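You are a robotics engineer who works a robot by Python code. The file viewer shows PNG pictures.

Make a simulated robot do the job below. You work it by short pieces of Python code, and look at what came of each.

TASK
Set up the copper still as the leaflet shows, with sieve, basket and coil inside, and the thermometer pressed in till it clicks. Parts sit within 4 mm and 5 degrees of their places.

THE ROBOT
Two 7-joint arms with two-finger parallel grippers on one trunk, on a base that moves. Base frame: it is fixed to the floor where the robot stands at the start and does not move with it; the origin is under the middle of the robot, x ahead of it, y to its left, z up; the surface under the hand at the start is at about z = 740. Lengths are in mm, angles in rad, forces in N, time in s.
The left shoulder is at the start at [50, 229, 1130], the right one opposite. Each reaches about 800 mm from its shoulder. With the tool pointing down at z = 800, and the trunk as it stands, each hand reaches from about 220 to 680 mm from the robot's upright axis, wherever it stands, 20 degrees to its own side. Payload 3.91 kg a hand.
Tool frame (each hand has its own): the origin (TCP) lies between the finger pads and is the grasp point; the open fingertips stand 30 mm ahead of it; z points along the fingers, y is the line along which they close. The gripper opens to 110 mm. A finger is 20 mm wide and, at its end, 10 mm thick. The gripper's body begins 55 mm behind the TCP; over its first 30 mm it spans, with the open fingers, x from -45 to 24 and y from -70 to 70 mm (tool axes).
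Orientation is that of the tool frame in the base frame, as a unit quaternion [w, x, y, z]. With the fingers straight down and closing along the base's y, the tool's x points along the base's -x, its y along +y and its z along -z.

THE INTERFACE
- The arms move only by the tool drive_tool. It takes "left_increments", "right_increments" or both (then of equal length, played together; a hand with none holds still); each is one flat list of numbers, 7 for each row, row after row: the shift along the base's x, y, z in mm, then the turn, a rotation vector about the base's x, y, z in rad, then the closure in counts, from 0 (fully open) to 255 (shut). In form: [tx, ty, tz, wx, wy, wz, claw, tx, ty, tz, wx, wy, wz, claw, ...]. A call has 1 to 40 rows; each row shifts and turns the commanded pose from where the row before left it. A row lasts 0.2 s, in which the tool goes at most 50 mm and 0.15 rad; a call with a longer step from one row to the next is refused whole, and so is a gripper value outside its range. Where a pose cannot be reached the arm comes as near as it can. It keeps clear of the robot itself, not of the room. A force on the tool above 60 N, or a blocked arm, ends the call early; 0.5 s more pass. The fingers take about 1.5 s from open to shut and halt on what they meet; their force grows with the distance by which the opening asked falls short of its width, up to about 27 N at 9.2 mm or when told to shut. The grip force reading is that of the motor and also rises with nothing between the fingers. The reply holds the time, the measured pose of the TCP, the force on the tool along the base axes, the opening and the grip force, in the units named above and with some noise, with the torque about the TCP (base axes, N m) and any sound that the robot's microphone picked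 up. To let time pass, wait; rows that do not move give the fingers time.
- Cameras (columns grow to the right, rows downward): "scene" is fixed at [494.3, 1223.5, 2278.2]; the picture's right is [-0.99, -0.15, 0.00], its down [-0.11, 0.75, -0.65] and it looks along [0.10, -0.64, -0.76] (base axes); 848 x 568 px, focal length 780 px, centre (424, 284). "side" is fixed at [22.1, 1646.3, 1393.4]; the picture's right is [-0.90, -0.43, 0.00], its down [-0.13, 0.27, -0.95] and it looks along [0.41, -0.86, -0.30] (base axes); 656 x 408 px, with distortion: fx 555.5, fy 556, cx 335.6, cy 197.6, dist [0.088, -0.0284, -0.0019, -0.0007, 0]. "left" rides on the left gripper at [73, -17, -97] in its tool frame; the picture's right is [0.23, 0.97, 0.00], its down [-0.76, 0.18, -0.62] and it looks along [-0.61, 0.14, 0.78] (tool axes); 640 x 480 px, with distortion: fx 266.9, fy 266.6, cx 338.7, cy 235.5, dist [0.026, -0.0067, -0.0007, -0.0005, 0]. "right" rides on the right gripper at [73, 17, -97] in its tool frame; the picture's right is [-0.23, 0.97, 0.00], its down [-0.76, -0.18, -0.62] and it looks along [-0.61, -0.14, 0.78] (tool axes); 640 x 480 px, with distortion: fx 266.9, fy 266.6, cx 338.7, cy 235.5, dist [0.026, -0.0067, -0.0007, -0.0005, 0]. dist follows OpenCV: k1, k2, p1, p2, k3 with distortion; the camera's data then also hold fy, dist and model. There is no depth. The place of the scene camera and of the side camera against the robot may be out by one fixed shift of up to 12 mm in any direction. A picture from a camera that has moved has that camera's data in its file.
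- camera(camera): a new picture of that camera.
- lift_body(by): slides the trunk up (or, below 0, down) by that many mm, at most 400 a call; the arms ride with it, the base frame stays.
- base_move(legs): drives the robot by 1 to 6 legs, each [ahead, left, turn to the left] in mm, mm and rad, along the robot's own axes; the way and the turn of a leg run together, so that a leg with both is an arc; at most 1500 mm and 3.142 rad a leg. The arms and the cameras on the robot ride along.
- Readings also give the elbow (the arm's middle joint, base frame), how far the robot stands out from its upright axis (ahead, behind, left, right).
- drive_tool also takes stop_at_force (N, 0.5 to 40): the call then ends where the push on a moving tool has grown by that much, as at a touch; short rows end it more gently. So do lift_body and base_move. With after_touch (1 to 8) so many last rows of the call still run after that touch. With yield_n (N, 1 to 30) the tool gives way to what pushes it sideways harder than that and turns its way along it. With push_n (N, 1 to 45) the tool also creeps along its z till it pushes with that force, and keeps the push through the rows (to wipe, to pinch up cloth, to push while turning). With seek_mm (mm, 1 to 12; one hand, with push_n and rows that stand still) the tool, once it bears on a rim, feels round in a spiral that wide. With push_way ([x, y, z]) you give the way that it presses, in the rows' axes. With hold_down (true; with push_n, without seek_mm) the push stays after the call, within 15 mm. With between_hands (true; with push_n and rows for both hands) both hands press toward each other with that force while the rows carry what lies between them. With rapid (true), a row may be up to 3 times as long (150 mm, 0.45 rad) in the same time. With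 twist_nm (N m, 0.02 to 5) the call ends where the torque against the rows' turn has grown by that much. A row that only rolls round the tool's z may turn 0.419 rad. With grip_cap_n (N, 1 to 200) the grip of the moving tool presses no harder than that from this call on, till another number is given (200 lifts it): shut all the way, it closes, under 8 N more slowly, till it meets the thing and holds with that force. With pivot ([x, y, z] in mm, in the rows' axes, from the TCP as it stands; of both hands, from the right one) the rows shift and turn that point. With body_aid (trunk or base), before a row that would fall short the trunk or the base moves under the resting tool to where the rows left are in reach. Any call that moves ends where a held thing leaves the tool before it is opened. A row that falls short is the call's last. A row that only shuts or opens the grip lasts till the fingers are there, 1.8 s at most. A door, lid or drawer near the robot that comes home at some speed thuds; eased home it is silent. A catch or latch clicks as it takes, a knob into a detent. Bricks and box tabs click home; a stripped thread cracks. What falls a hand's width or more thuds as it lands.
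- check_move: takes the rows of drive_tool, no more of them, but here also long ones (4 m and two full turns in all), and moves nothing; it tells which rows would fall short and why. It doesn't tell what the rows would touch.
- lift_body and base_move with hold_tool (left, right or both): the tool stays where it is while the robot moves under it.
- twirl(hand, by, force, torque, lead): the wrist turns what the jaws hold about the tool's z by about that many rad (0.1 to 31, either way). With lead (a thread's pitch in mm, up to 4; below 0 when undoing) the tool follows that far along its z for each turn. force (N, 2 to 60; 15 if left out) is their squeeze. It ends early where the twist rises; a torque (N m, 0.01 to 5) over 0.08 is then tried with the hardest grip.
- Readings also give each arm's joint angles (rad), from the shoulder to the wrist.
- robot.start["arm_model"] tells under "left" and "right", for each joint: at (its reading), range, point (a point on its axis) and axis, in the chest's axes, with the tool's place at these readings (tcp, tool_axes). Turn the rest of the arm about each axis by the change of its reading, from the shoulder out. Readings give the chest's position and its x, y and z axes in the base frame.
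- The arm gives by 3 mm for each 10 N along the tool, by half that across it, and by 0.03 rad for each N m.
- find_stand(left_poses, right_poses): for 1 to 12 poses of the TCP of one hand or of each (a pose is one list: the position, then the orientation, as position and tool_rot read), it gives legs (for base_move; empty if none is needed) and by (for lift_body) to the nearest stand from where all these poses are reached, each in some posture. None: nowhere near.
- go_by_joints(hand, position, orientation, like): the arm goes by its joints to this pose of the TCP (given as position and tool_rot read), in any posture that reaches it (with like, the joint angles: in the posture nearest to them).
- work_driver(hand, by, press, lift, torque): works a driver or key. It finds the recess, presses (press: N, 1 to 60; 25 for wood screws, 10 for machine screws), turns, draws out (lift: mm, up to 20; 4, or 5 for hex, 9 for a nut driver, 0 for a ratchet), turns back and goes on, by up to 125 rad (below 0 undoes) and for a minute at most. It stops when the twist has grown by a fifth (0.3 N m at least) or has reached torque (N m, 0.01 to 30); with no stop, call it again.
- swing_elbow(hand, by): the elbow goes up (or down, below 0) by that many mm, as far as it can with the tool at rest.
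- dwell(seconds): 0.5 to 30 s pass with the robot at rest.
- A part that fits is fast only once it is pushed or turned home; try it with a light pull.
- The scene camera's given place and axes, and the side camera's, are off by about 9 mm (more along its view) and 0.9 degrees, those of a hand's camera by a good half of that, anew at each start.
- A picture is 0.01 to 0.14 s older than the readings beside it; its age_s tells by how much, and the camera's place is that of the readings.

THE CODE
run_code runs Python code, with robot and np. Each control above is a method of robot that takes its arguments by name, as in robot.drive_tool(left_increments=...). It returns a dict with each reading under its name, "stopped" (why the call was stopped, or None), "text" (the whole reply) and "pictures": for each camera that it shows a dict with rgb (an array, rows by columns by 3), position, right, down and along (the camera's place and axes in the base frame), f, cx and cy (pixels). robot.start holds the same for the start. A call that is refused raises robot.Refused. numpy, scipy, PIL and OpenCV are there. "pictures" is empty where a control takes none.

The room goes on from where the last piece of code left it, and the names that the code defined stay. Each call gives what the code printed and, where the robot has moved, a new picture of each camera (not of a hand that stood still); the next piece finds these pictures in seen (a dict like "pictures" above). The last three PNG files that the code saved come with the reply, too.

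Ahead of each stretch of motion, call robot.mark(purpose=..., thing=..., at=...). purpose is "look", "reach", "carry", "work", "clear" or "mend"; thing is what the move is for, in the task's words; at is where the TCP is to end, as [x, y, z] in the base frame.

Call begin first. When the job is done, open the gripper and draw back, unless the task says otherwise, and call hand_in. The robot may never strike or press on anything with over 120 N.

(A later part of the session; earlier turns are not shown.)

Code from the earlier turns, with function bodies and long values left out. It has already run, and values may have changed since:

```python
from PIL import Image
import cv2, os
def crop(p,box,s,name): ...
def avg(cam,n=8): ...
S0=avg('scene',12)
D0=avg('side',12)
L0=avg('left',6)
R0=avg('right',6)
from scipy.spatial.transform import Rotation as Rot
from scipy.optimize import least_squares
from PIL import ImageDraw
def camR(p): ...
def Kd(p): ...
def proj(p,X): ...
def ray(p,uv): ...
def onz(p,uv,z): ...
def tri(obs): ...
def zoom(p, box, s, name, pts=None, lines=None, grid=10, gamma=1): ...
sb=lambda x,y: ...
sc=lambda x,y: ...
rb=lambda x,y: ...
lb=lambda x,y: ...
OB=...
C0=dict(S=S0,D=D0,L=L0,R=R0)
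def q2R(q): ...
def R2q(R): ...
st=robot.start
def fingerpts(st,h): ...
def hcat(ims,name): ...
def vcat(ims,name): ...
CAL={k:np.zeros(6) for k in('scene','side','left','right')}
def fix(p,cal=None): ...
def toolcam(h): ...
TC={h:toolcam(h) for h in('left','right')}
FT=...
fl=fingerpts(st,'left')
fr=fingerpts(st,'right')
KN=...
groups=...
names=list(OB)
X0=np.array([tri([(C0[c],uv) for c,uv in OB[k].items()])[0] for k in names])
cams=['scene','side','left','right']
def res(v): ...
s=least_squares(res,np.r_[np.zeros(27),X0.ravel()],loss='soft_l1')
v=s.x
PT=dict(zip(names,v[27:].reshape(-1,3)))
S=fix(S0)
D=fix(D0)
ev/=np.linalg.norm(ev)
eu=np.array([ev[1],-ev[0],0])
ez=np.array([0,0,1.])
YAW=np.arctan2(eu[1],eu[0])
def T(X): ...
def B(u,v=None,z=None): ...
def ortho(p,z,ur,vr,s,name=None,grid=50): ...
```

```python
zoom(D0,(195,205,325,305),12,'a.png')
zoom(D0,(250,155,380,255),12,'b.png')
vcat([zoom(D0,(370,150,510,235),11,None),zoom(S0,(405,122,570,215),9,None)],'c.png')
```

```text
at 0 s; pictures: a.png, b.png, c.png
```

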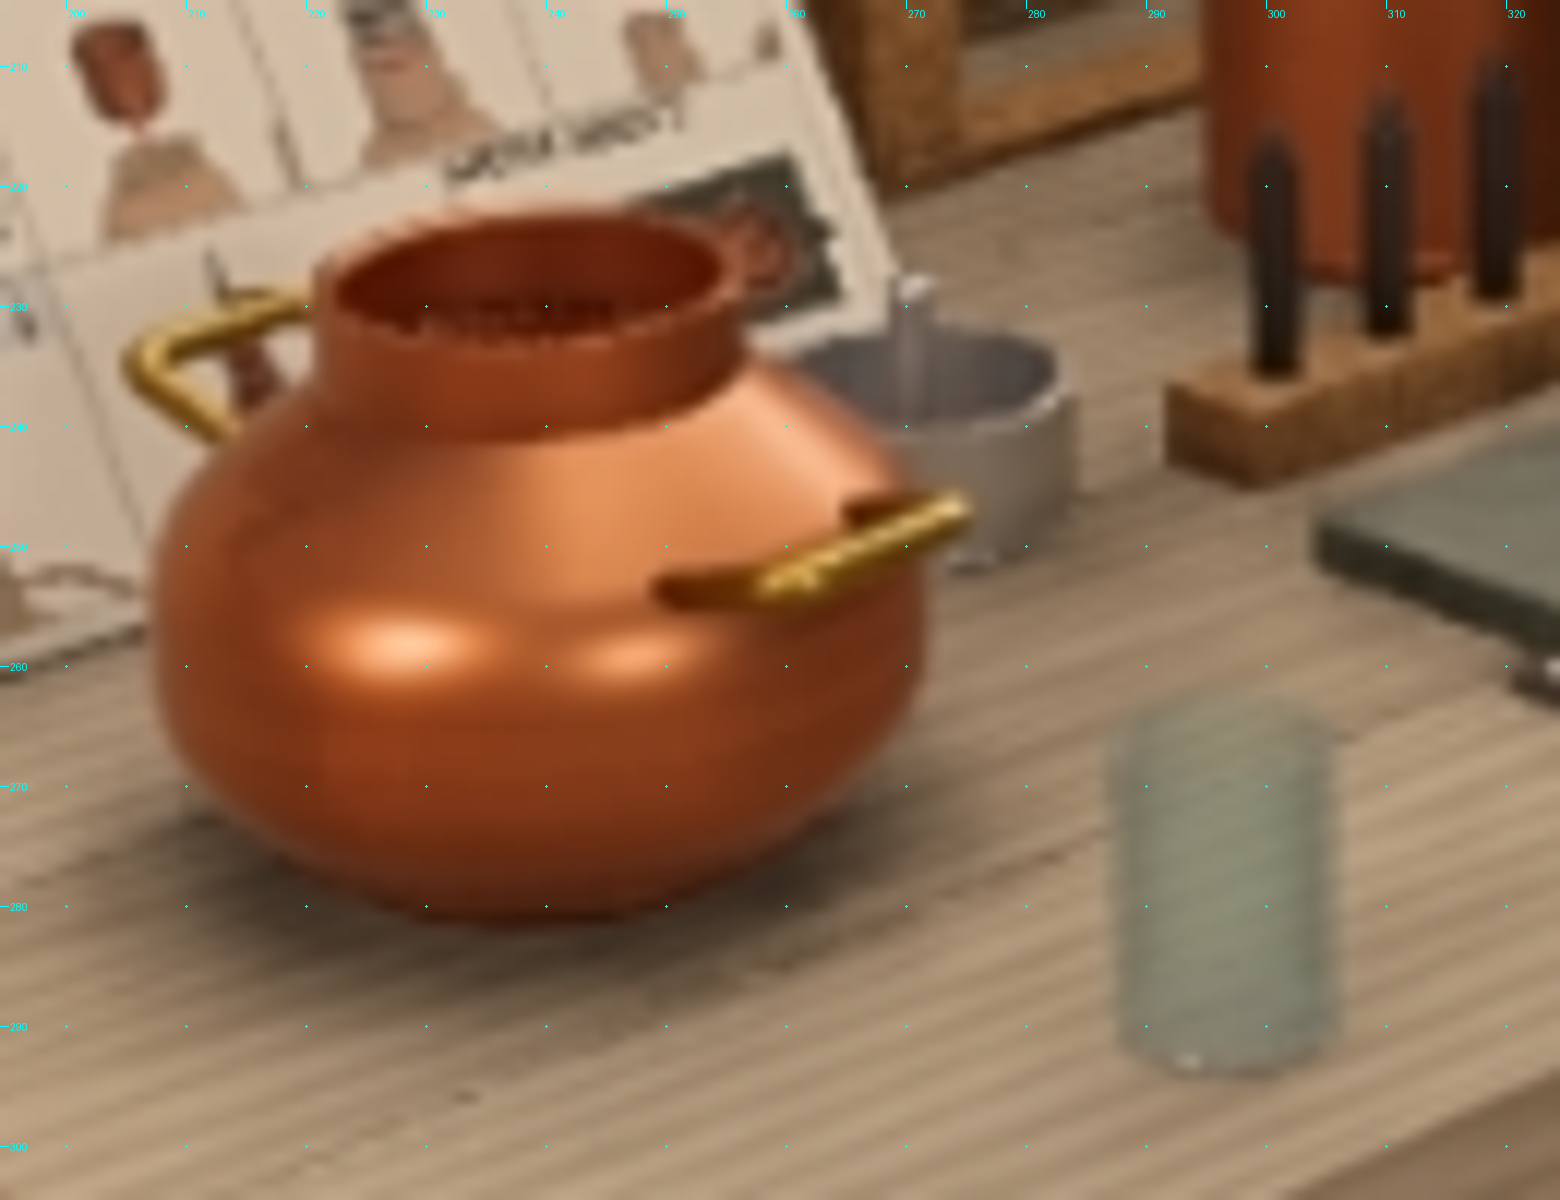

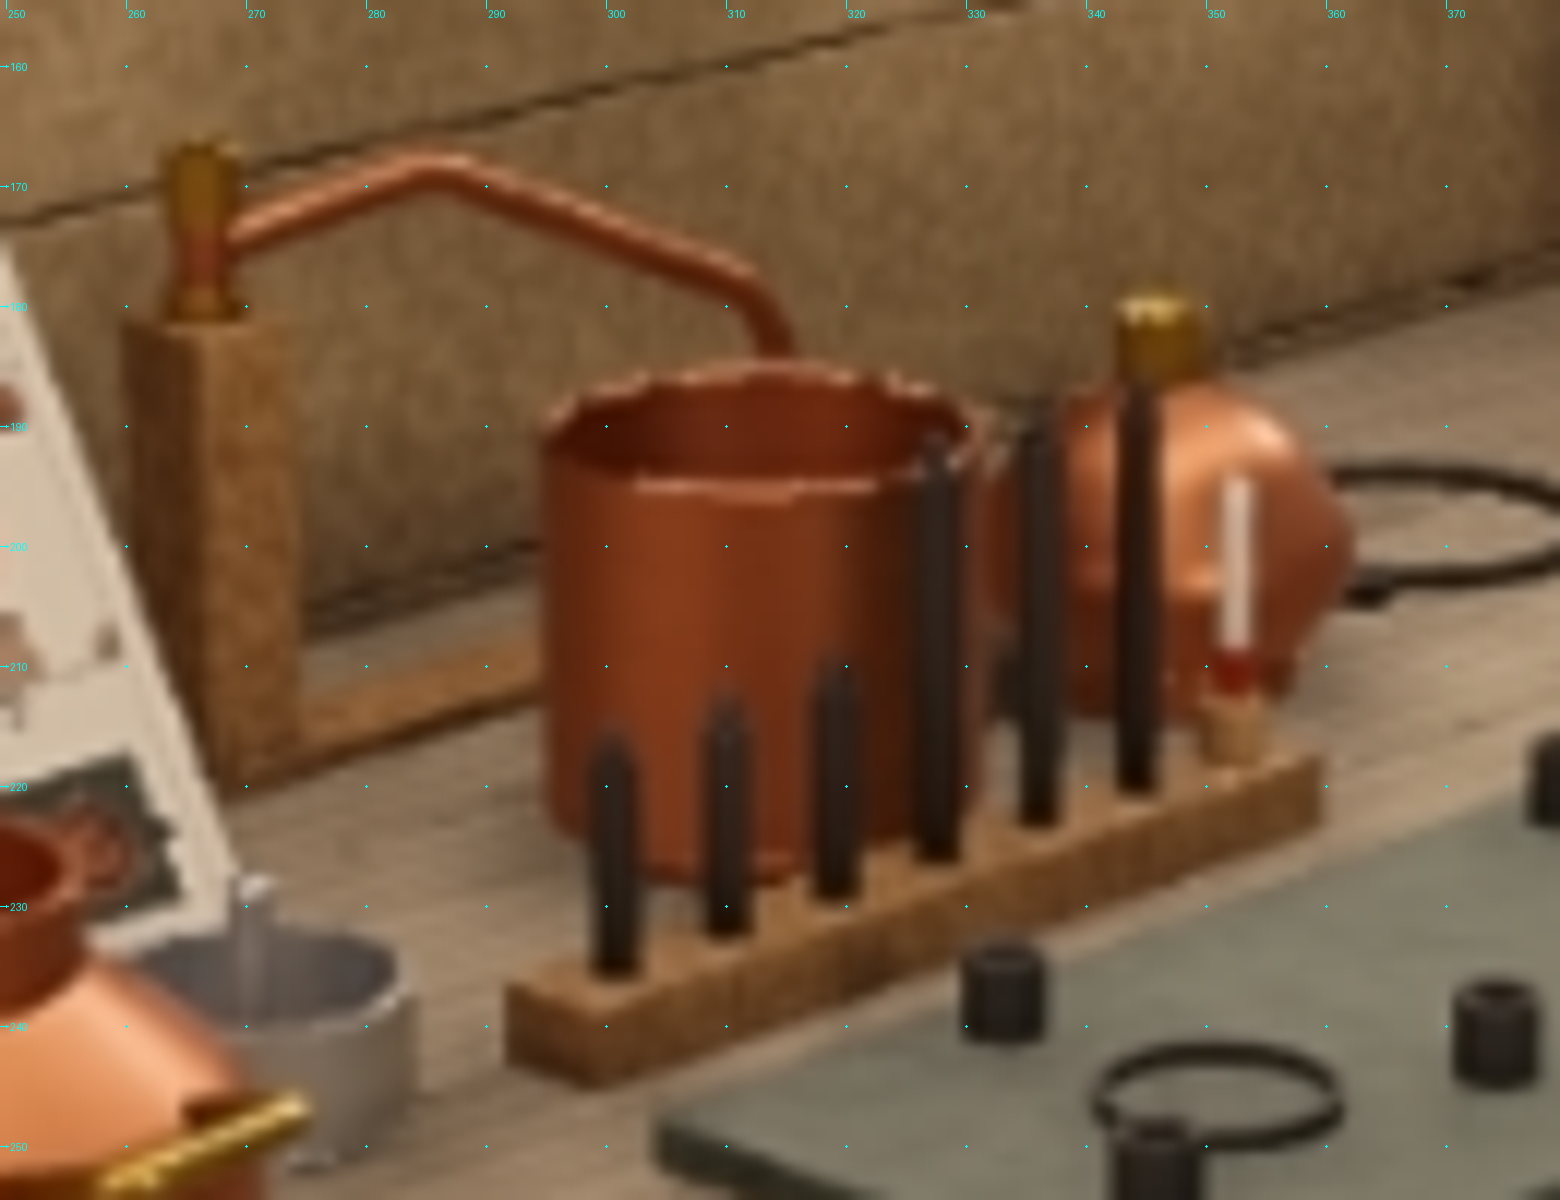

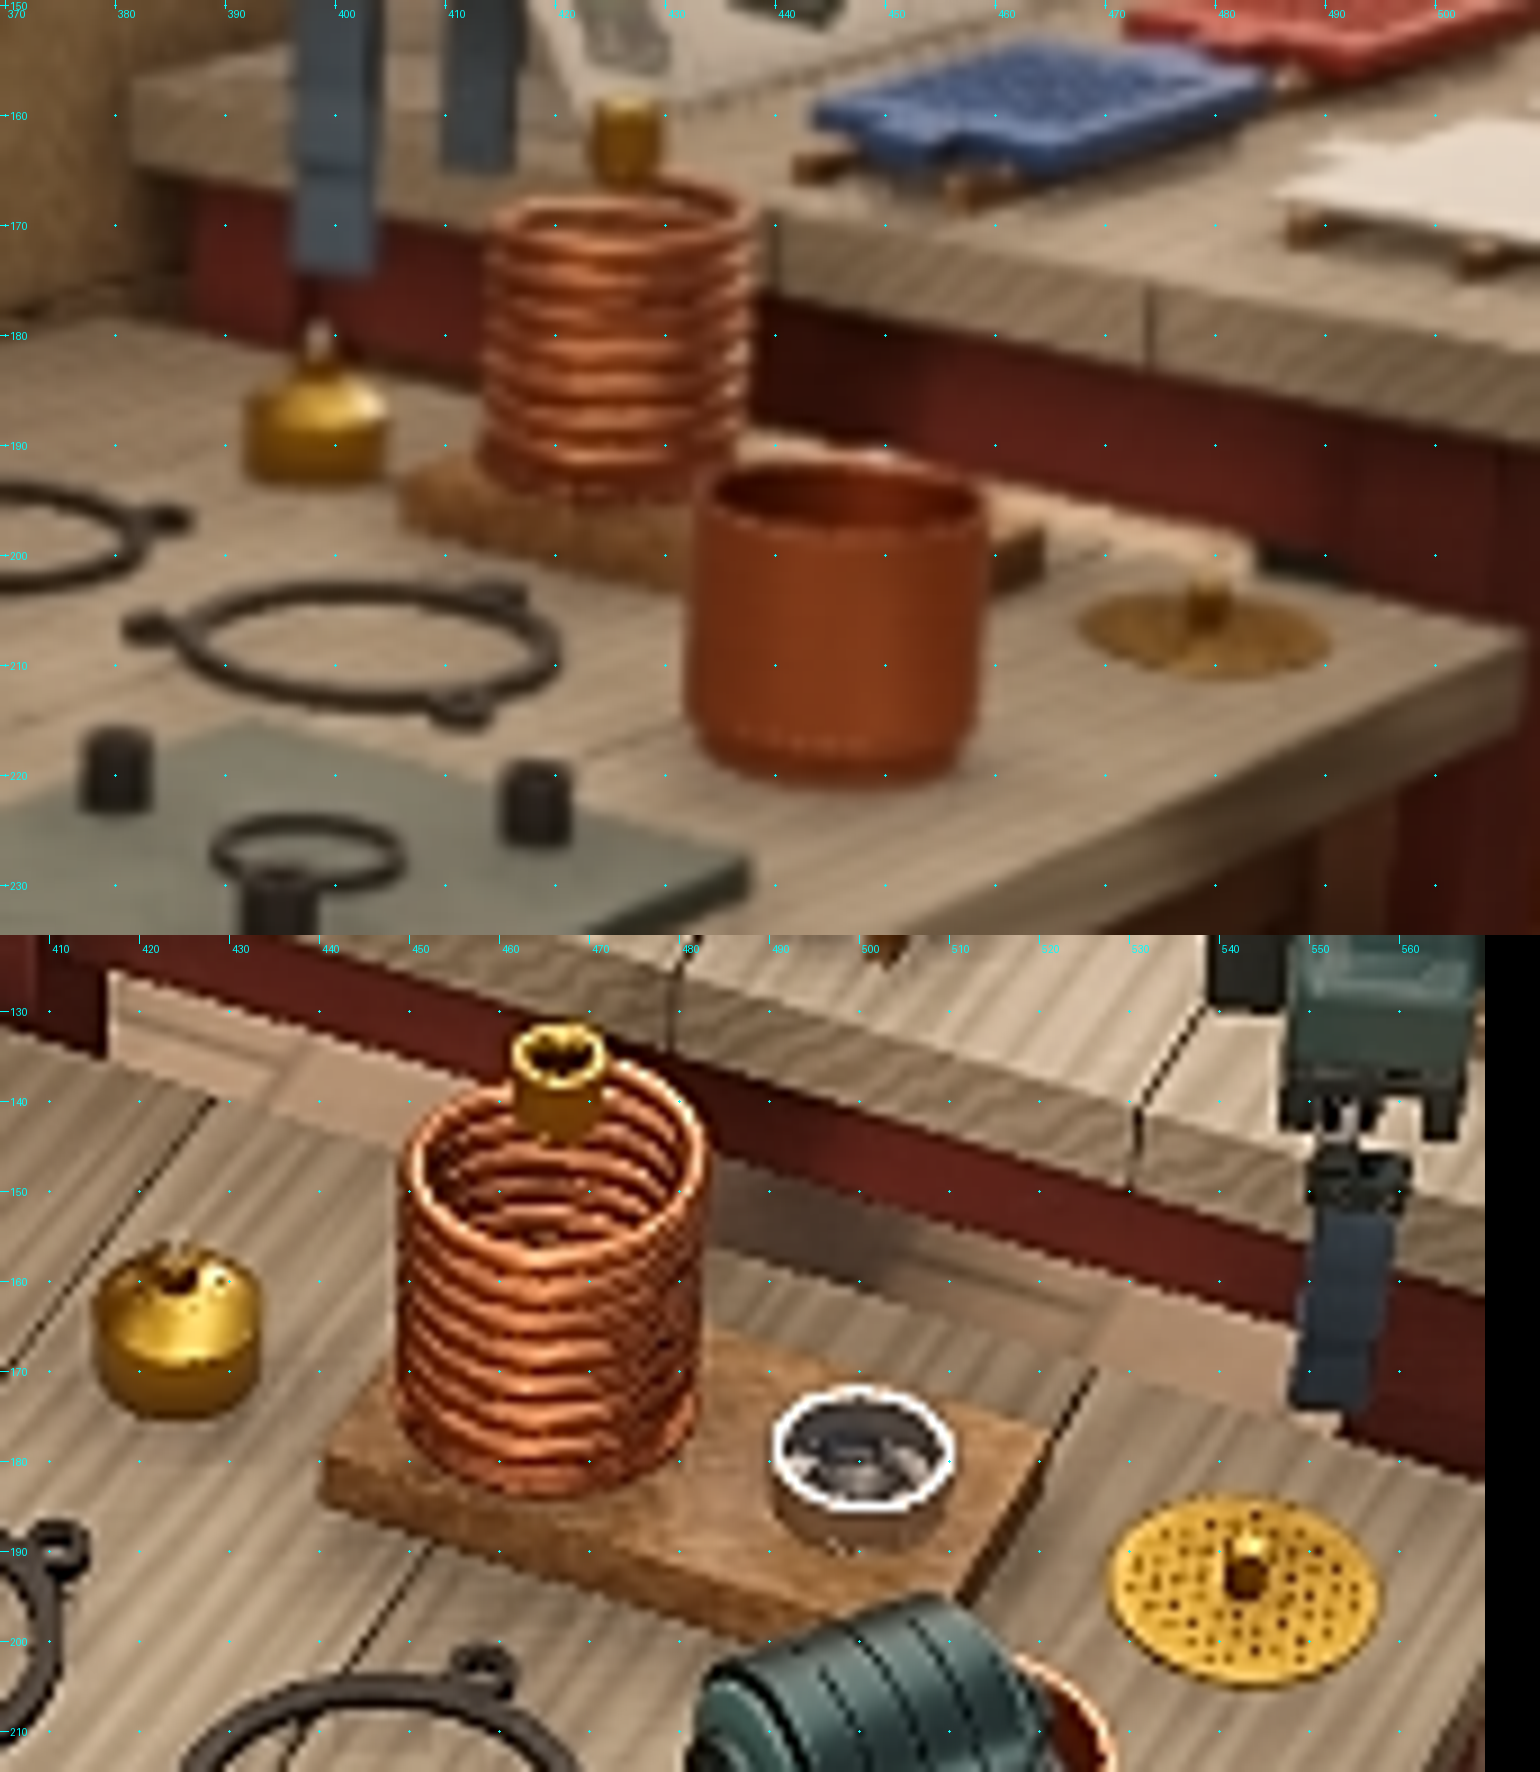

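```python
def t2(s,d):
    X,e=tri([(S,s),(D,d)]); return T(X),e
def wid(p,X,px): return px*((B(*X)-p['position'])@p['along'])/p['f']
M={'potrim':((293.5,428.3),(238.8,227.5)),'glasstop':((386.5,465.8),(296.3,265.5)),'glassbot':((387.5,481),(296.8,290.3)),
'basketknob':((308.3,364.3),(270.5,228.7)),'basketrim':((310,371),(270.7,236)),'bucketrim':((337.8,264.5),(313,190.3)),
'headtop':((370.3,215.3),(346,180)),'pipetop':((261.6,246),(266.2,167)),'pipecollar':((265.2,259.5),(266.4,180)),'pipebend':((285,225.5),(285.2,168.8)),'pipebend2':((316,212),(311.7,178)),
'leg1':((342.6,333),(300.4,215.8)),'leg2':((351.5,320),(309.7,212.3)),'leg3':((360.5,307.5),(319,209)),'leg4':((367.3,281),(327.6,191)),'leg5':((375.3,269),(336.2,188)),'leg6':((383.6,257),(344.4,185.7)),
'leg1b':((344.6,350),(300.8,235.3)),'leg4b':((369.7,312.5),(327.5,225.7)),'leg6b':((385.7,289.5),(344,220)),'thermtop':((392.3,255.3),(352.7,194.3)),'thermred':((393,270.5),(352.5,208.7)),'thermblock':((393.2,274),(352.3,212.6)),
'hN1':((337,464.5),(258.3,253.3)),'hN2':((348.8,442.5),(274,247)),'hF1':((244,430.5),(206,235)),'hF2':((256,410.5),(221,229.5)),
'burnbot':((424.3,168.5),(398,191.7)),'burnwick':((424.3,156.5),(398.4,179)),'coiltop':((466.6,134.8),(426.6,158.7)),'sieve':((542.8,194),(479,206.8)),'sieveknob':((543.5,189),(479.6,202.5)),
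'rackcorner':((333.8,355.3),(291.6,236.8))}
for k,(a,b) in M.items():
    X,e=t2(a,b); M[k]=X; print(k,X,e)
for n,k,p,px in [('pot neck','potrim',D,35.8),('pot belly','potrim',D,64.5),('glass','glasstop',D,18.4),('glass','glasstop',S,23.7),('basket','basketrim',S,37),('bucket','bucketrim',D,36.5),('bucket','bucketrim',S,54),('head','headtop',S,46.5*1.035),('headsock','headtop',S,11),('leg','leg1',D,4.1),('leg','leg1',S,5.3),('burner','burnbot',S,18.8),('burner','burnbot',D,13),('coil','coiltop',S,34.5),('coilsock','coiltop',S,10.5),('sieve','sieve',S,30.3),('therm','thermtop',D,2.4),('pipesock','pipetop',S,8.3)]:
    print(n,round(wid(p,M[k],px),1))
print('col',wid(D,T(PT['coltop']),26.7),'funnel',wid(S,T(PT['funnel']),20.3))
```

```text
potrim [694.04 695.01 878.24] [ 0.5 -0.2 -0.7  0.1]
glasstop [502.03 657.95 811.56] [ 0.2 -0.1 -0.2  0. ]
glassbot [503.5  656.48 739.37] [ 0.3 -0.1 -0.4  0.1]
basketknob [785.94 504.35 801.82] [ 0.3 -0.2 -0.5  0.1]
basketrim [783.51 506.18 778.51] [ 0.3 -0.1 -0.4  0.1]
bucketrim [846.88 253.66 864.27] [ 0.1 -0.  -0.1  0. ]
headtop [856.92  68.69 864.72] [-0.  0.  0. -0.]
pipetop [1002.45  333.07  934.92] [ 0.1 -0.1 -0.2  0. ]
pipecollar [1001.54  333.38  887.73] [-0.   0.   0.1 -0. ]
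pipebend [1005.9   234.26  911.62] [-0.6  0.3  1.  -0.2]
pipebend2 [996.91 110.64 854.53] [-0.1  0.   0.2 -0. ]
leg1 [746.49 410.64 831.46] [ 0.1 -0.1 -0.2  0. ]
leg2 [745.6  369.72 833.81] [ 0.1 -0.  -0.2  0. ]
leg3 [743.77 328.78 835.99] [ 0.1 -0.1 -0.2  0. ]
leg4 [744.17 287.51 889.32] [ 0.1 -0.1 -0.2  0. ]
leg5 [743.88 247.04 891.4 ] [ 0.3 -0.1 -0.5  0.1]
leg6 [744.59 203.94 890.94] [ 0.2 -0.1 -0.3  0.1]
leg1b [746.77 410.91 764.62] [ 0.3 -0.2 -0.5  0.1]
leg4b [747.24 284.73 765.25] [ 0.2 -0.1 -0.3  0.1]
leg6b [746.27 201.55 765.47] [ 0.1 -0.1 -0.2  0. ]
thermtop [747.07 156.74 849.75] [ 0.2 -0.1 -0.2  0.1]
thermred [744.8  160.42 797.66] [ 0.3 -0.1 -0.5  0.1]
thermblock [745.46 159.67 782.92] [ 0.2 -0.1 -0.3  0.1]
hN1 [587.51 711.7  837.8 ] [-0.3  0.1  0.4 -0.1]
hN2 [589.83 657.21 838.91] [ 0.1 -0.  -0.1  0. ]
hF1 [803.52 727.28 836.7 ] [ 0.1 -0.1 -0.2  0. ]
hF2 [806.74 675.49 838.66] [ 0.5 -0.3 -0.8  0.1]
burnbot [ 872.1  -282.    743.35] [ 0.1 -0.  -0.1  0. ]
burnwick [ 864.37 -268.23  803.06] [ 0.3 -0.1 -0.4  0.1]
coiltop [ 745.21 -292.47  905.55] [ 0.1 -0.1 -0.2  0.1]
sieve [ 515.24 -327.92  744.79] [ 0. -0. -0.  0.]
sieveknob [ 516.05 -330.91  761.42] [ 0.1 -0.  -0.1  0. ]
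rackcorner [763.93 434.21 761.49] [ 0.1 -0.1 -0.2  0. ]
pot neck 99.0
pot belly 178.3
glass 48.2
glass 49.1
basket 85.9
bucket 128.1
bucket 132.3
head 124.7
headsock 28.5
leg 13.2
leg 12.3
burner 56.0
burner 55.6
coil 95.9
coilsock 29.2
sieve 87.2
therm 8.5
pipesock 19.7
col 97.5325802443283 funnel 58.0553813802328
at 0 s; pictures: none, as the robot has not moved
```

```python
def box_lines(c0,c1):
    out=[]
    for a in range(3):
        for i in (0,1):
            for j in (0,1):
                p=[0,0,0];q=[0,0,0]; o=[k for k in range(3) if k!=a]
                p[a]=c0[a];q[a]=c1[a]
                p[o[0]]=q[o[0]]=(c0,c1)[i][o[0]]; p[o[1]]=q[o[1]]=(c0,c1)[j][o[1]]
                out.append(np.linspace(p,q,8))
    return out
ln=[]
for x in (0,100,200,300):
    ln.append(np.linspace([x,110,0],[x,110,1200],13))
zoom(D0,(440,0,656,408),3.5,'a.png',lines=[proj(D,l) for l in ln],pts=np.concatenate([proj(D,l) for l in ln]),grid=20)
zoom(S0,(500,0,848,568),2.5,'b.png',lines=[proj(S,l) for l in ln],pts=np.concatenate([proj(S,l) for l in ln]),grid=20)
print(t2((382,0),(400,72)))
for uv in [(95,102),(400,72),(250,88)]:
    v=ray(D,uv)[0]; t=(1090-D['position']@eu)/(v@eu); print('wall top',T(D['position']+t*v))
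for uv in [(250,365),(250,345),(480,232),(260,385),(497,222)]:
    v=ray(D,uv)[0]; t=(455-D['position']@eu)/(v@eu); print('apron',T(D['position']+t*v))
```

```text
(array([1013.34, -366.61, 1215.4 ]), array([  7.2,  -2.9, -12. ,   3.3]))
wall top [1090.    866.14 1196.31]
wall top [1090.   -554.97 1215.76]
wall top [1090.    320.64 1202.16]
apron [455.   854.53 631.59]
apron [455.   852.5  684.32]
apron [ 455.   -238.11  679.78]
apron [455.   826.23 562.27]
apron [ 455.   -368.09  686.91]
at 0 s; pictures: a.png, b.png
```

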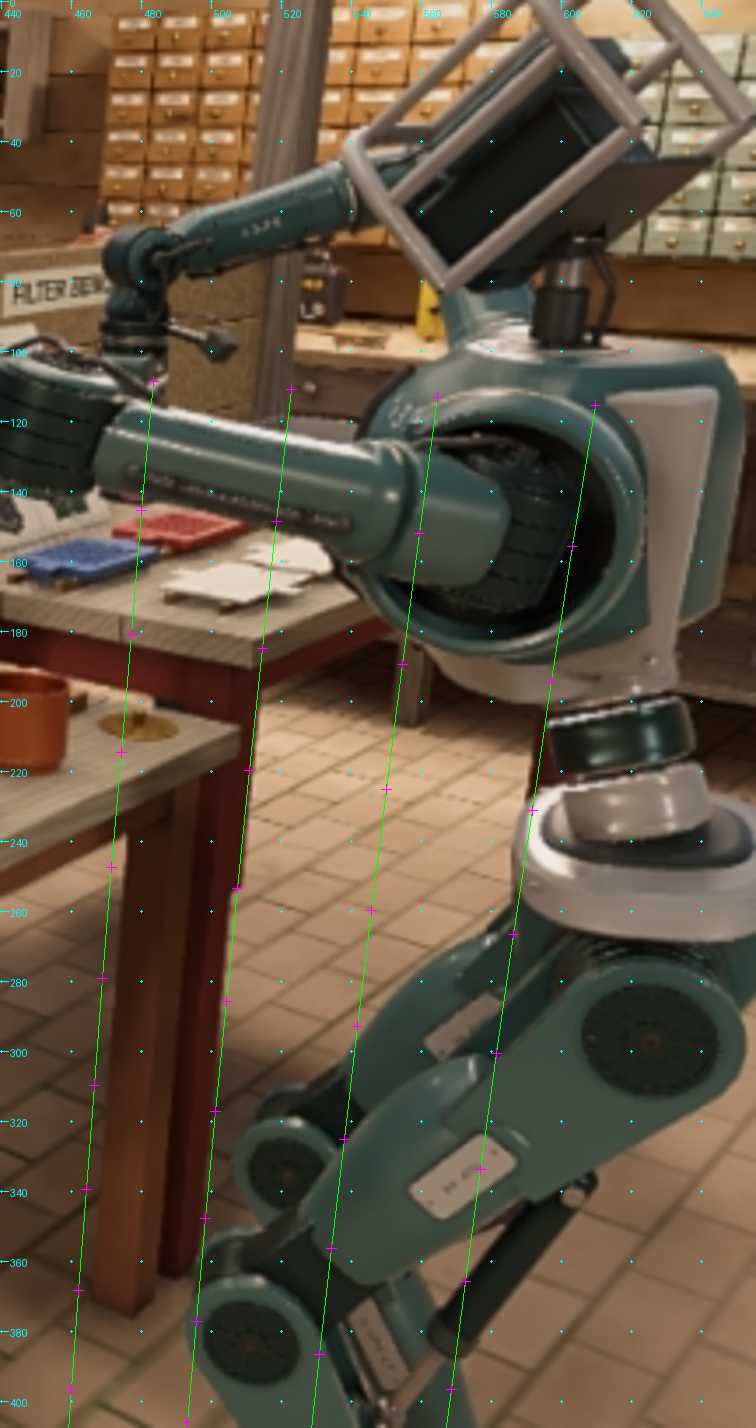

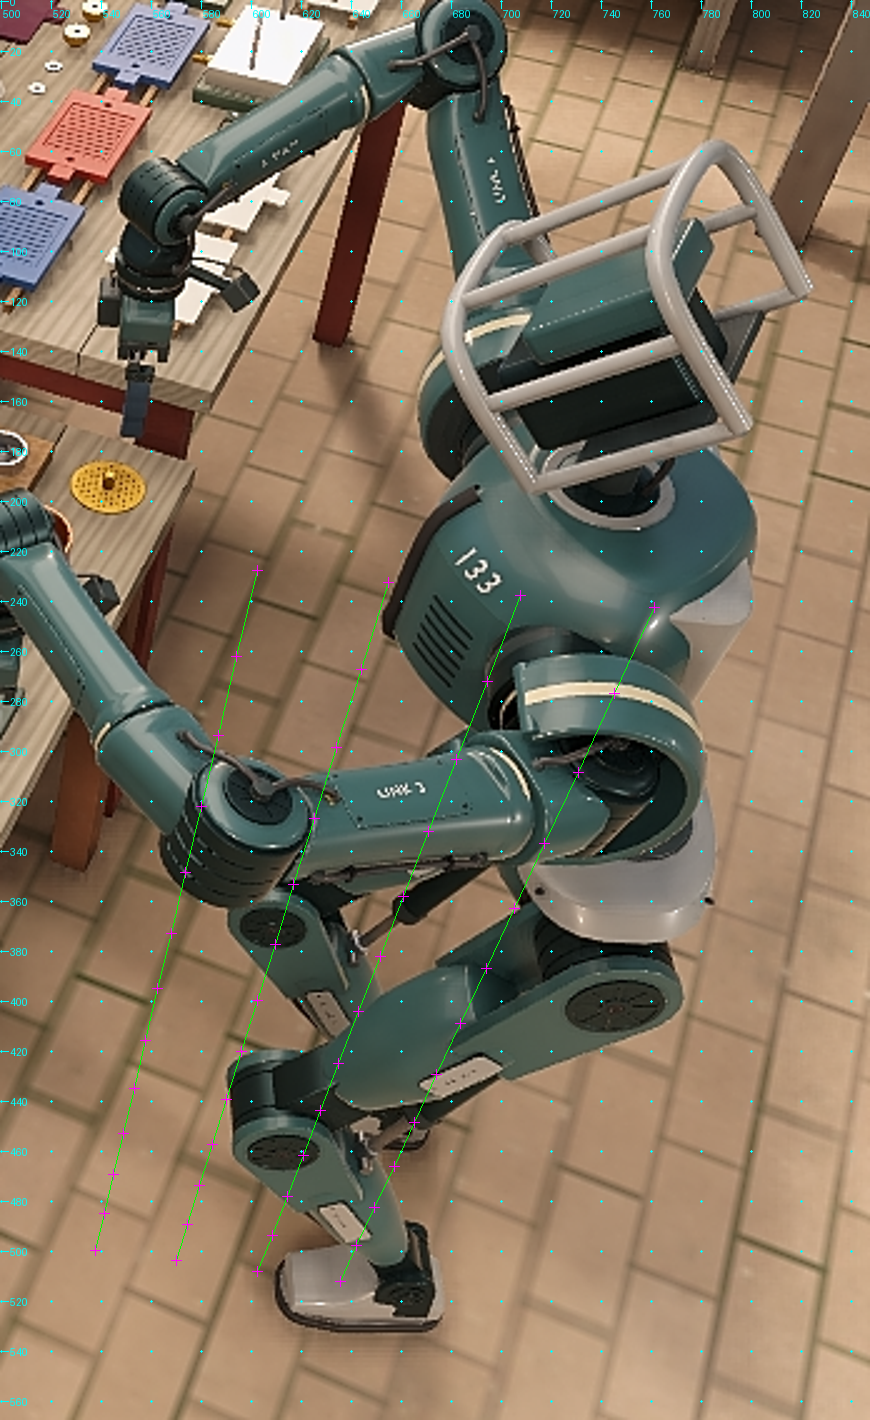

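```python
AM=st['arm_model']
def fk(h,q):
    m=AM[h]; Rr=np.eye(3); t=np.zeros(3); pts=[]
    for a,p,ax,qq in zip(m['at'],m['point'],m['axis'],q):
        p=np.array(p); ax=np.array(ax)/np.linalg.norm(ax); pts.append(Rr@p+t)
        Rj=Rot.from_rotvec(ax*(qq-a)).as_matrix(); t=Rr@(p-Rj@p)+t; Rr=Rr@Rj
    return Rr@np.array(m['tcp'])+t, Rr@np.array(m['tool_axes']).T, np.array(pts)
RT=np.array([eu,ev,ez]).T   # table -> base
RDOWN=np.diag([-1.,1,-1])
def ori(yaw=0,tilt=0,tdir=0):
    # table-frame orientation: roll about vertical by yaw (deg), then fingers lean by tilt toward heading tdir
    a=np.radians(tdir); ax=np.array([np.sin(a),-np.cos(a),0])
    return Rot.from_rotvec(ax*np.radians(tilt)).as_matrix()@Rot.from_euler('z',yaw,degrees=True).as_matrix()@RDOWN
def ik(h,P,Rt,stand,q0=None,tries=1):
    # stand=(u,v,heading deg,chest z) ; P,Rt in table frame
    Rs=Rot.from_euler('z',stand[2],degrees=True).as_matrix(); Pc=Rs.T@(np.array(P,float)-[stand[0],stand[1],stand[3]]); Rc=Rs.T@Rt
    rg=np.array(AM[h]['range']); out=[]
    for k in range(tries):
        qi=np.array(q0 if q0 is not None else AM[h]['at']) if k==0 else rg[:,0]+np.random.rand(7)*(rg[:,1]-rg[:,0])
        qi=np.clip(qi,rg[:,0]+.03,rg[:,1]-.03)
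        def f(q):
            p,Rr,_=fk(h,q); return np.r_[p-Pc,200*Rot.from_matrix(Rr@Rc.T).as_rotvec(),0.05*(q-qi)]
        s=least_squares(f,qi,bounds=(rg[:,0]+.02,rg[:,1]-.02),max_nfev=60); out.append((np.linalg.norm(s.fun[:6]),s.x))
    return out
print(fk('left',st['left_joint angles'])[0], ori(0,30)[:,2])
def rows_for(p0,R0_,poses,c=0):
    rows=[]
    for p,Rr in poses:
        rows+=list(p-p0)+list(Rot.from_matrix(Rr@R0_.T).as_rotvec())+[c]; p0,R0_=p,Rr
    return [float(x) for x in rows]
def emu(h,poses,stand):
    Rs=Rot.from_euler('z',stand[2],degrees=True).as_matrix()
    ps=[(Rs.T@(np.array(P,float)-[stand[0],stand[1],stand[3]-1130]),Rs.T@Rt) for P,Rt in poses]
    r=robot.check_move(**{h+'_increments':rows_for(np.array(st[h+'_position']),q2R(st[h+'_tool_rot']),ps)})
    return r
sd=(250,130,0,1130)
r=emu('right',[((872,-281,860),ori(0,25,-15)),((872,-281,775),ori(0,25,-15)),((872,-281,960),ori(0,25,-15)),((578,354,900),ori(35,25,20)),((578,354,790),ori(35,25,20))],sd); print(r)
r=emu('left',[((503,657,900),ori(0)),((503,657,810),ori(0)),((578,113,900),ori(0)),((578,113,820),ori(0))],sd); print(r)
```

```text
[499.32 131.3  -83.68] [ 0.5   0.   -0.87]
{'stopped': None, 'text': 'right hand would fall short: row 1, 2, 3, 4, 5 (row 1: joint 1, 2 at its end (1 is at the shoulder); short by 9.0 mm and 0.0 rad; another posture of the arm reaches the last pose; with body_aid the robot looks for a place from which the rows are in reach)', 'right hand would fall short': 'row 1, 2, 3, 4, 5 (row 1: joint 1, 2 at its end (1 is at the shoulder); short by 9.0 mm and 0.0 rad; another posture of the arm reaches the last pose; with body_aid the robot looks for a place from which the rows are in reach)', 'pictures': {}}
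{'stopped': None, 'text': 'left hand would fall short: row 1, 2 (row 1: joint 7 at its end (1 is at the shoulder); short by 22.0 mm and 0.0 rad; another posture of the arm reaches the last pose; with body_aid the robot looks for a place from which the rows are in reach)', 'left hand would fall short': 'row 1, 2 (row 1: joint 7 at its end (1 is at the shoulder); short by 22.0 mm and 0.0 rad; another posture of the arm reaches the last pose; with body_aid the robot looks for a place from which the rows are in reach)', 'pictures': {}}
at 0 s; pictures: scene, side
```

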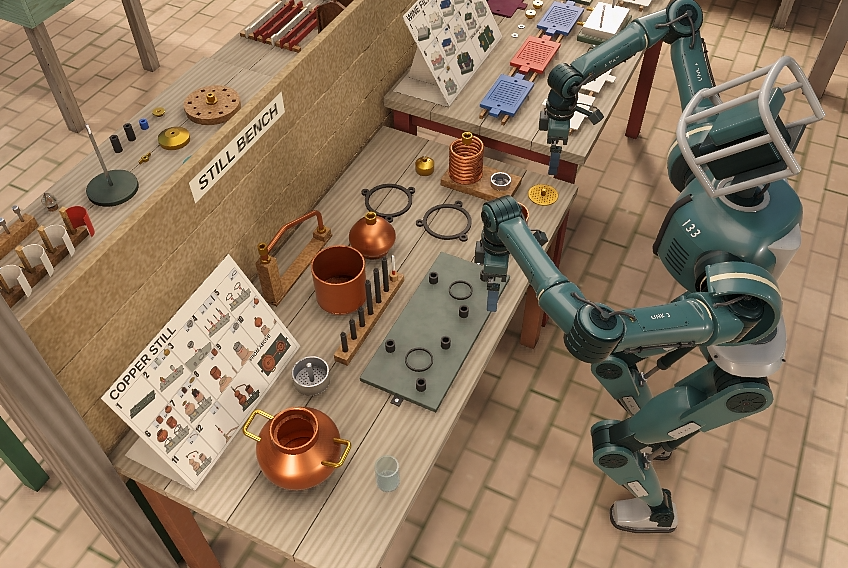

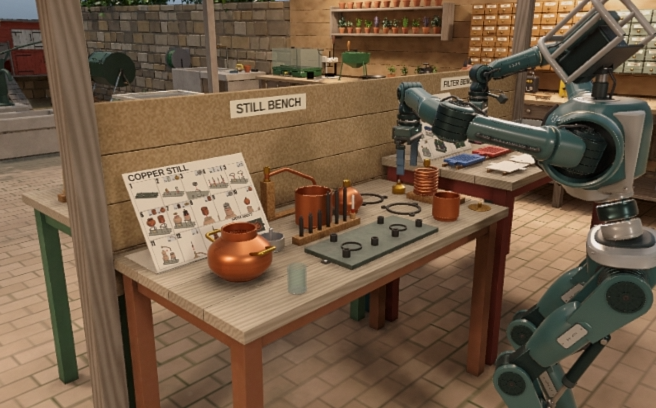

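```python
QN=np.array([1.3,0.5,-1.2,1.3,-1.3,1.3,-0.3])
def best(h,P,Rt,stand,qn=QN):
    Rs=Rot.from_euler('z',stand[2],degrees=True).as_matrix(); Pc=Rs.T@(np.array(P,float)-[stand[0],stand[1],stand[3]]); Rc=Rs.T@Rt
    rg=np.array(AM[h]['range']); mid=rg.mean(1); half=(rg[:,1]-rg[:,0])/2
    def f(q):
        p,Rr,_=fk(h,q); return np.r_[p-Pc,200*Rot.from_matrix(Rr@Rc.T).as_rotvec(),1.0*((q-mid)/half)**3,0.1*(q-qn)]
    s=least_squares(f,qn,bounds=(rg[:,0]+.02,rg[:,1]-.02),max_nfev=150)
    el=Rs@fk(h,s.x)[2][3]+[stand[0],stand[1],stand[3]]
    return round(np.linalg.norm(s.fun[:6]),1),s.x,np.round(el)
KP=[('right','burner',(872,-281,775),ori(-180-20,25,-20)),('right','burner set',(578,354,790),ori(-180+50,25,50)),
('left','glass',(503,657,810),ori(150)),('left','glass set',(578,113,825),ori(120)),
('right','funnel',(636,-295,797),ori(-150)),('right','funnel set',(578,113,860),ori(-120)),
('right','leg6',(746,202,880),ori(-90)),('right','leg4',(746,285,880),ori(-90)),('right','sB',(539,47,890),ori(-90)),('right','sC',(540,181,890),ori(-90)),
('left','leg1',(746,411,825),ori(90)),('left','leg3',(746,328,825),ori(90)),('left','sD',(540,287,835),ori(90)),('left','sF',(540,420,835),ori(90)),
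('right','ring2',(845,-115,772),ori(-90)),('right','ring set',(516,354,870),ori(-90)),('right','ring set',(516,113,925),ori(-90)),
('left','pot',(694,695,888),ori(180)),('left','pot set',(578,354,980),ori(180)),
('left','bucket',(847,319,865),ori(180)),('left','bucket set',(578,178,1015),ori(180)),
('right','sieve',(516,-328,777),ori(-180)),('right','sieve set',(578,354,980),ori(-120)),
('right','coil',(745,-293,912),ori(-180)),('right','coil up',(578,113,1200),ori(-150)),
('right','col',(540,-132,830),ori(-180)),('right','col set',(578,354,1050),ori(-120)),
('left','basket',(785,505,812),ori(180)),('left','basket up',(578,354,1140),ori(150)),
('right','head',(857,69,872),ori(-160)),('right','head set',(578,354,1200),ori(-120)),
('right','pipe',(1002,220,900),ori(-90,45,0)),('right','pipe set',(578,240,1200),ori(-90,45,0)),
('right','therm',(746,159,840),ori(-150,30,30)),('right','therm set',(578,354,1300),ori(-120,30,60))]
sd=(255,180,0,1130)
for h,n,P,Rt in KP: print(h,n,*best(h,P,Rt,sd))
```

```text
right burner 0.0 [ 1.18  0.83 -1.5   0.93 -1.9   0.86  0.58] [ 513. -264. 1046.]
right burner set 0.0 [ 1.19 -0.1  -1.8   1.66 -2.35  1.2   1.07] [ 587.    2. 1011.]
left glass 0.0 [ 0.36  1.87 -1.08  2.08 -1.65  0.83 -0.19] [ 287.  711. 1203.]
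left glass set 0.0 [ 1.44  0.04 -1.82  1.76 -1.75  1.35  0.71] [ 612.  404. 1084.]
right funnel 0.0 [ 0.87  1.42 -1.24  1.68 -1.72  1.22 -0.25] [ 360. -352. 1092.]
right funnel set 0.0 [ 1.54  0.5  -1.83  2.14 -1.74  1.36  0.62] [ 586. -180. 1117.]
right leg6 0.0 [ 1.56  0.11 -1.75  1.29 -1.53  1.39 -0.39] [ 615.  -64. 1122.]
right leg4 0.0 [ 1.51 -0.16 -1.7   0.98 -1.55  1.44 -0.42] [ 607.   21. 1110.]
right sB 0.0 [ 1.59  0.76 -1.8   2.4  -1.72  1.41  0.08] [ 542. -249. 1130.]
right sC 0.0 [ 1.67  0.23 -1.83  2.12 -1.61  1.32  0.31] [ 610. -102. 1154.]
left leg1 0.0 [ 1.39  0.78 -1.67  1.59 -1.71  1.34 -0.74] [ 535.  613. 1085.]
left leg3 0.0 [ 1.42  0.58 -1.72  1.55 -1.7   1.34 -0.57] [ 572.  562. 1087.]
left sD 0.0 [ 1.42  0.65 -1.84  2.3  -1.91  1.39  0.13] [ 560.  581. 1086.]
left sF 0.0 [ 1.14  1.21 -1.56  2.4  -1.97  1.42 -0.35] [ 422.  692. 1077.]
right ring2 0.0 [ 1.28  0.55 -1.59  0.88 -1.65  1.28 -1.23] [ 568. -193. 1050.]
right ring set 0.0 [ 1.48 -0.32 -1.73  1.57 -1.66  1.44  0.33] [ 592.   66. 1101.]
right ring set 0.0 [ 1.77  0.47 -1.81  2.37 -1.55  1.34  0.31] [ 586. -172. 1182.]
left pot 0.0 [ 1.35  1.33 -1.46  1.44 -1.61  1.46  0.1 ] [ 395.  706. 1112.]
left pot set 0.0 [ 1.88  0.92 -1.74  2.32 -1.39  1.5   1.37] [ 500.  644. 1188.]
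left bucket 0.0 [ 1.49  0.32 -1.7   1.   -1.55  1.4   0.68] [ 604.  489. 1105.]
left bucket set 0.0 [ 2.01  0.28 -1.73  1.99 -1.19  1.37  1.64] [ 581.  474. 1256.]
right sieve 0.0 [ 0.28  1.77 -1.04  1.91 -1.62  0.8   0.22] [ 302. -356. 1177.]
right sieve set 0.0 [ 1.84 -0.28 -1.68  1.42 -1.29  1.44  0.62] [ 588.   55. 1205.]
right coil 0.0 [ 1.53  1.16 -1.6   1.33 -1.57  1.5   0.17] [ 447. -325. 1123.]
right coil up 0.0 [ 2.39  0.47 -1.63  1.8  -0.79  1.7   0.83] [ 501. -173. 1336.]
right col 0.0 [ 0.83  1.44 -1.25  2.35 -1.93  1.34  0.93] [ 352. -354. 1096.]
right col set 0.0 [ 2.03 -0.27 -1.65  1.36 -1.09  1.48  0.55] [ 568.   54. 1259.]
left basket 0.0 [ 1.33  0.84 -1.61  1.32 -1.67  1.32  0.5 ] [ 520.  626. 1077.]
left basket up 0.0 [ 2.3   0.85 -1.68  2.08 -0.94  1.72  0.73] [ 470.  629. 1274.]
right head 0.0 [ 1.5   0.22 -1.69  0.88 -1.54  1.42  0.31] [ 611.  -98. 1106.]
right head set 0.0 [ 2.36 -0.32 -1.6   1.02 -0.79  1.71  0.34] [ 510.   67. 1333.]
right pipe 16.7 [ 1.4  -0.37 -1.71  0.13 -2.04  0.72 -0.79] [ 582.   82. 1080.]
right pipe set 0.0 [ 2.5   0.08 -1.53  1.93 -1.42  1.57  0.28] [ 491.  -54. 1378.]
right therm 0.0 [ 1.31  0.47 -1.67  1.79 -2.27  1.08  0.97] [ 580. -173. 1056.]
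right therm set 0.0 [ 2.4  -0.07 -1.36  1.27 -1.03  1.42  0.48] [ 511.   -9. 1359.]
at 0 s; pictures: none, as the robot has not moved
```

```python
sdA=(275,10,0,1130)
e,qb,el=best('right',(872,-281,900),ori(-180),sdA); print(e,qb,el)
print(best('right',(872,-281,780),ori(-180),sdA))
q0=np.array(st['right_joint angles'])
for t in np.linspace(0,1,11):
    p,Rr,pts=fk('right',q0+(qb-q0)*t); o=np.array([sdA[0],sdA[1],1130]); print(round(t,1),p+o,Rr[:,2],pts[3]+o)
ST=dict(st); CMD={h:[np.array(st[h+'_position']),q2R(st[h+'_tool_rot']),0] for h in('left','right')}
LOG=[]; PICS=[]
def upd(r):
    for k,v in r.items():
        if k not in('pictures',): ST[k]=v
    LOG.append({k:v for k,v in r.items() if k!='pictures'})
    return r
def pose(h): return T(ST[h+'_position']), RT.T@q2R(ST[h+'_tool_rot'])
def show(r=None,hs=('left','right')):
    if r is not None and r.get('stopped'): print('STOPPED:',r['stopped'])
    for h in hs:
        p,Rr=pose(h); print(h,'uvz',p,'zax',Rr[:,2],'xax',Rr[:,0],'gap',ST[h+'_finger_gap'],'gf',ST[h+'_gripper_force'],'F',T(ST[h+'_contact_force']),'Tq',T(ST[h+'_ft_torque']),'q',ST[h+'_joint angles'])
    if r is not None:
        ex={k:v for k,v in r.items() if k not in st and k!='pictures'}
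        if ex: print(ex)
def stand():
    x,y,hd=ST['robot x, y, heading']; u,v,_=T([x,y,0]); return (u,v,np.degrees(hd-YAW),ST['chest position'][2])
def goto_stand(u,v,hd=0,**kw):
    x,y,h0=ST['robot x, y, heading']; tgt=B(u,v,0)[:2]-[x,y]; th=YAW+np.radians(hd)-h0
    d=np.array([[np.cos(h0),np.sin(h0)],[-np.sin(h0),np.cos(h0)]])@tgt
    if abs(th)>1e-3:
        V=np.array([[np.sin(th),-(1-np.cos(th))],[1-np.cos(th),np.sin(th)]])/th; d=np.linalg.solve(V,d)
    r=upd(robot.base_move(legs=[[float(d[0]),float(d[1]),float(th)]],**kw)); print('stand',np.round(stand(),1)); return r
def mark(purpose,thing,at): robot.mark(purpose=purpose,thing=thing,at=[float(x) for x in B(*at)])
def snap(h,n=3,tag=''):
    p=avg(h,n); p['cam']=h; p['tag']=tag
    if h in('left','right'): p['gap']=ST[h+'_finger_gap']; p['tcp']=np.array(ST[h+'_position']); p['trot']=np.array(ST[h+'_tool_rot']); PICS.append(p)
    return p
for p,h in((L0,'left'),(R0,'right')):
    p['gap']=110.; p['tcp']=np.array(st[h+'_position']); p['trot']=np.array(st[h+'_tool_rot']); p['tag']='start'; PICS.append(p)
```

```text
0.0 [ 1.56  0.61 -1.69  1.02 -1.51  1.45  0.41] [ 590. -380. 1124.]
(np.float64(0.0), array([ 1.3 ,  0.52, -1.6 ,  0.84, -1.64,  1.29,  0.33]), array([ 593., -356., 1054.]))
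0.0 [ 665.83 -269.78 1073.72] [-0.  0. -1.] [ 423.57 -435.33 1329.92]
0.1 [ 677.42 -354.56 1086.93] [ 0.1   0.07 -0.99] [ 376.79 -472.6  1301.73]
0.2 [ 674.72 -425.54 1073.87] [ 0.18  0.15 -0.97] [ 343.91 -501.26 1258.29]
0.3 [ 671.37 -471.72 1036.29] [ 0.22  0.24 -0.95] [ 329.6  -520.16 1205.91]
0.4 [ 677.4  -487.5   983.98] [ 0.22  0.33 -0.92] [ 335.81 -528.63 1152.24]
0.5 [ 696.22 -473.77  930.13] [ 0.19  0.41 -0.89] [ 361.46 -526.46 1105.09]
0.6 [ 725.33 -437.41  886.18] [ 0.12  0.46 -0.88] [ 402.65 -513.96 1071.24]
0.7 [ 759.75 -389.37  858.94] [ 0.04  0.45 -0.89] [ 453.33 -491.86 1055.45]
0.8 [ 795.8  -341.57  850.99] [-0.03  0.38 -0.93] [ 506.24 -461.3  1059.84]
0.9 [ 832.91 -303.81  863.61] [-0.05  0.22 -0.97] [ 554.03 -423.66 1083.72]
1.0 [ 872. -281.  900.] [ 0.  0. -1.] [ 590.27 -380.49 1123.85]
at 0 s; pictures: none, as the robot has not moved
```

```python
e,qb,el=best('right',(850,-281,1040),ori(-180),sdA); print(e,qb,el)
for t in np.linspace(0,1,6):
    p,Rr,pts=fk('right',q0+(qb-q0)*t); print(round(t,1),T(p+[0,0,1130]),Rr[:,2])
mark('reach','burner',(872,-281,778))
pe=[575.,-291.,1040.]
r=upd(robot.go_by_joints(hand='right',position=pe,orientation=R2q(ori(-180)),like=[float(x) for x in qb])); print(r['text'])
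snap('right',tag='turned')
r=goto_stand(275,10); print(r['text']); show(r)
```

```text
0.0 [ 1.89  0.65 -1.82  1.12 -1.32  1.63  0.44] [ 571. -392. 1207.]
0.0 [ 457.95 -145.97 1073.72] [-0.  0. -1.]
0.2 [ 501.54 -288.07 1086.91] [ 0.17  0.17 -0.97]
0.4 [ 521.04 -331.46 1017.04] [ 0.21  0.4  -0.89]
0.6 [ 556.77 -259.94  954.06] [ 0.1   0.54 -0.84]
0.8 [ 594.79 -155.39  957.59] [-0.05  0.42 -0.91]
1.0 [ 636.64  -99.98 1040.  ] [ 0.  0. -1.]
time_s: 4.8
left_position: [497.9, 131.3, 1046.0]
left_tool_rot: [0.0, 0.0, 1.0, 0.0]
left_contact_force: [-1.1, -0.3, -0.3]
left_ft_torque: [-0.01, 0.01, 0.0]
left_finger_gap: 110.0
left_gripper_force: 0.0
left_joint angles: [1.836, 0.531, -1.614, 1.508, -1.347, 1.674, -2.155]
left_elbow: [317.3, 369.9, 1201.5]
right_position: [574.9, -290.8, 1041.0]
right_tool_rot: [0.002, 1.0, -0.001, -0.002]
right_contact_force: [-0.2, 0.1, 0.1]
right_ft_torque: [0.01, 0.01, -0.01]
right_finger_gap: 110.3
right_gripper_force: 0.0
right_joint angles: [1.89, 0.651, -1.817, 1.115, -1.325, 1.642, 0.445]
right_elbow: [296.6, -401.1, 1204.6]
trunk travel left (down, up): [-350.0, 153.0]
robot x, y, heading: [-0.9, -1.6, 0.001]
stands out: [676.0, 295.0, 431.0, 467.0]
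chest position: [0.2, 0.9, 1130.1]
chest axes: [[1.0, 0.0, 0.0], [0.0, 1.0, 0.0], [0.0, 0.0, 1.0]]
stand [ 269.2   11.     0.1 1128.9]
time_s: 7.0
left_position: [777.1, -101.7, 1046.5]
left_tool_rot: [0.0, 0.154, 0.988, 0.0]
left_contact_force: [0.0, -0.1, 0.0]
left_ft_torque: [0.01, 0.01, -0.02]
left_finger_gap: 110.0
left_gripper_force: 0.1
left_joint angles: [1.836, 0.531, -1.614, 1.51, -1.349, 1.674, -2.155]
left_elbow: [674.4, 182.2, 1201.3]
right_position: [719.0, -525.5, 1039.7]
right_tool_rot: [0.0, 0.988, -0.155, -0.001]
right_contact_force: [0.1, -0.6, 0.7]
right_ft_torque: [-0.01, 0.01, 0.0]
right_finger_gap: 110.3
right_gripper_force: 0.0
right_joint angles: [1.888, 0.649, -1.815, 1.115, -1.325, 1.641, 0.443]
right_elbow: [421.6, -545.2, 1206.1]
trunk travel left (down, up): [-349.0, 154.0]
robot x, y, heading: [259.5, -72.3, -0.311]
stands out: [676.0, 295.0, 431.0, 467.0]
chest position: [261.9, -73.4, 1128.9]
chest axes: [[0.9519, -0.3065, -0.0002], [0.3065, 0.9519, 0.0001], [0.0002, -0.0001, 1.0]]
left uvz [ 770.7   142.32 1046.5 ] zax [ 0.  0. -1.] xax [-1. -0.  0.] gap 110.0 gf 0.1 F [ 0.03 -0.1   0.  ] Tq [ 0.01  0.01 -0.02] q [1.836, 0.531, -1.614, 1.51, -1.349, 1.674, -2.155]
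right uvz [ 845.8 -278.8 1039.7] zax [-0. -0. -1.] xax [ 1.  0. -0.] gap 110.3 gf 0.0 F [ 0.28 -0.54  0.7 ] Tq [-0.01  0.01  0.  ] q [1.888, 0.649, -1.815, 1.115, -1.325, 1.641, 0.443]
at 7 s; pictures: scene, right, left, side
```

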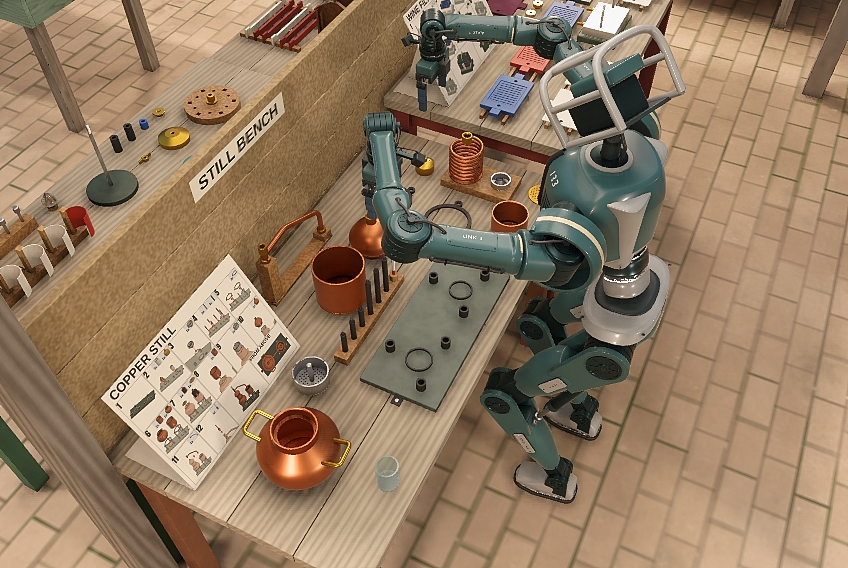

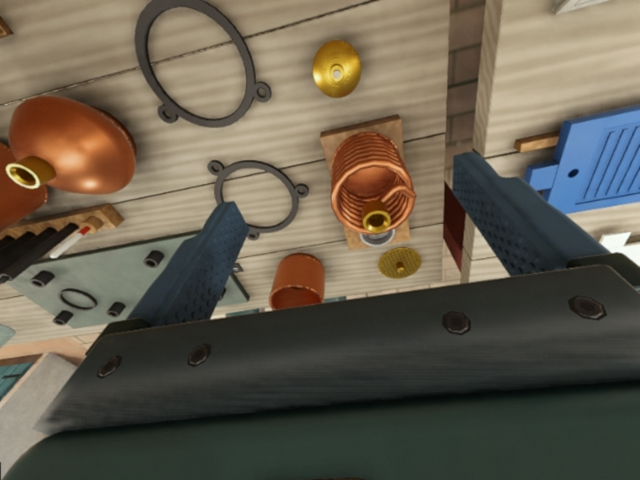

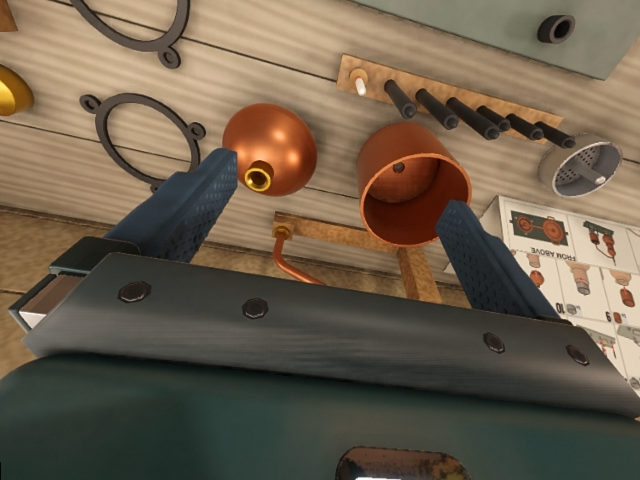

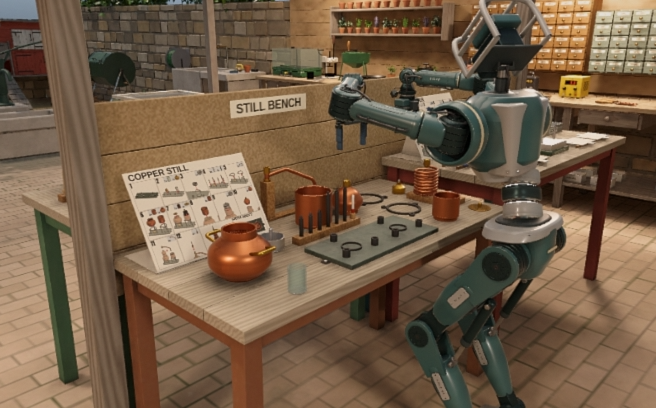

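```python
L1=snap('left',8,'standA'); R1=snap('right',8,'standA'); R1b=PICS[2]
zoom(L1,(320,0,640,270),5.5,'a.png',grid=20)
zoom(R1,(120,0,450,320),5,'b.png',grid=20)
zoom(R1b,(0,0,640,340),2.8,'c.png',grid=20)
```

```text
at 7 s; pictures: a.png, b.png, c.png
```

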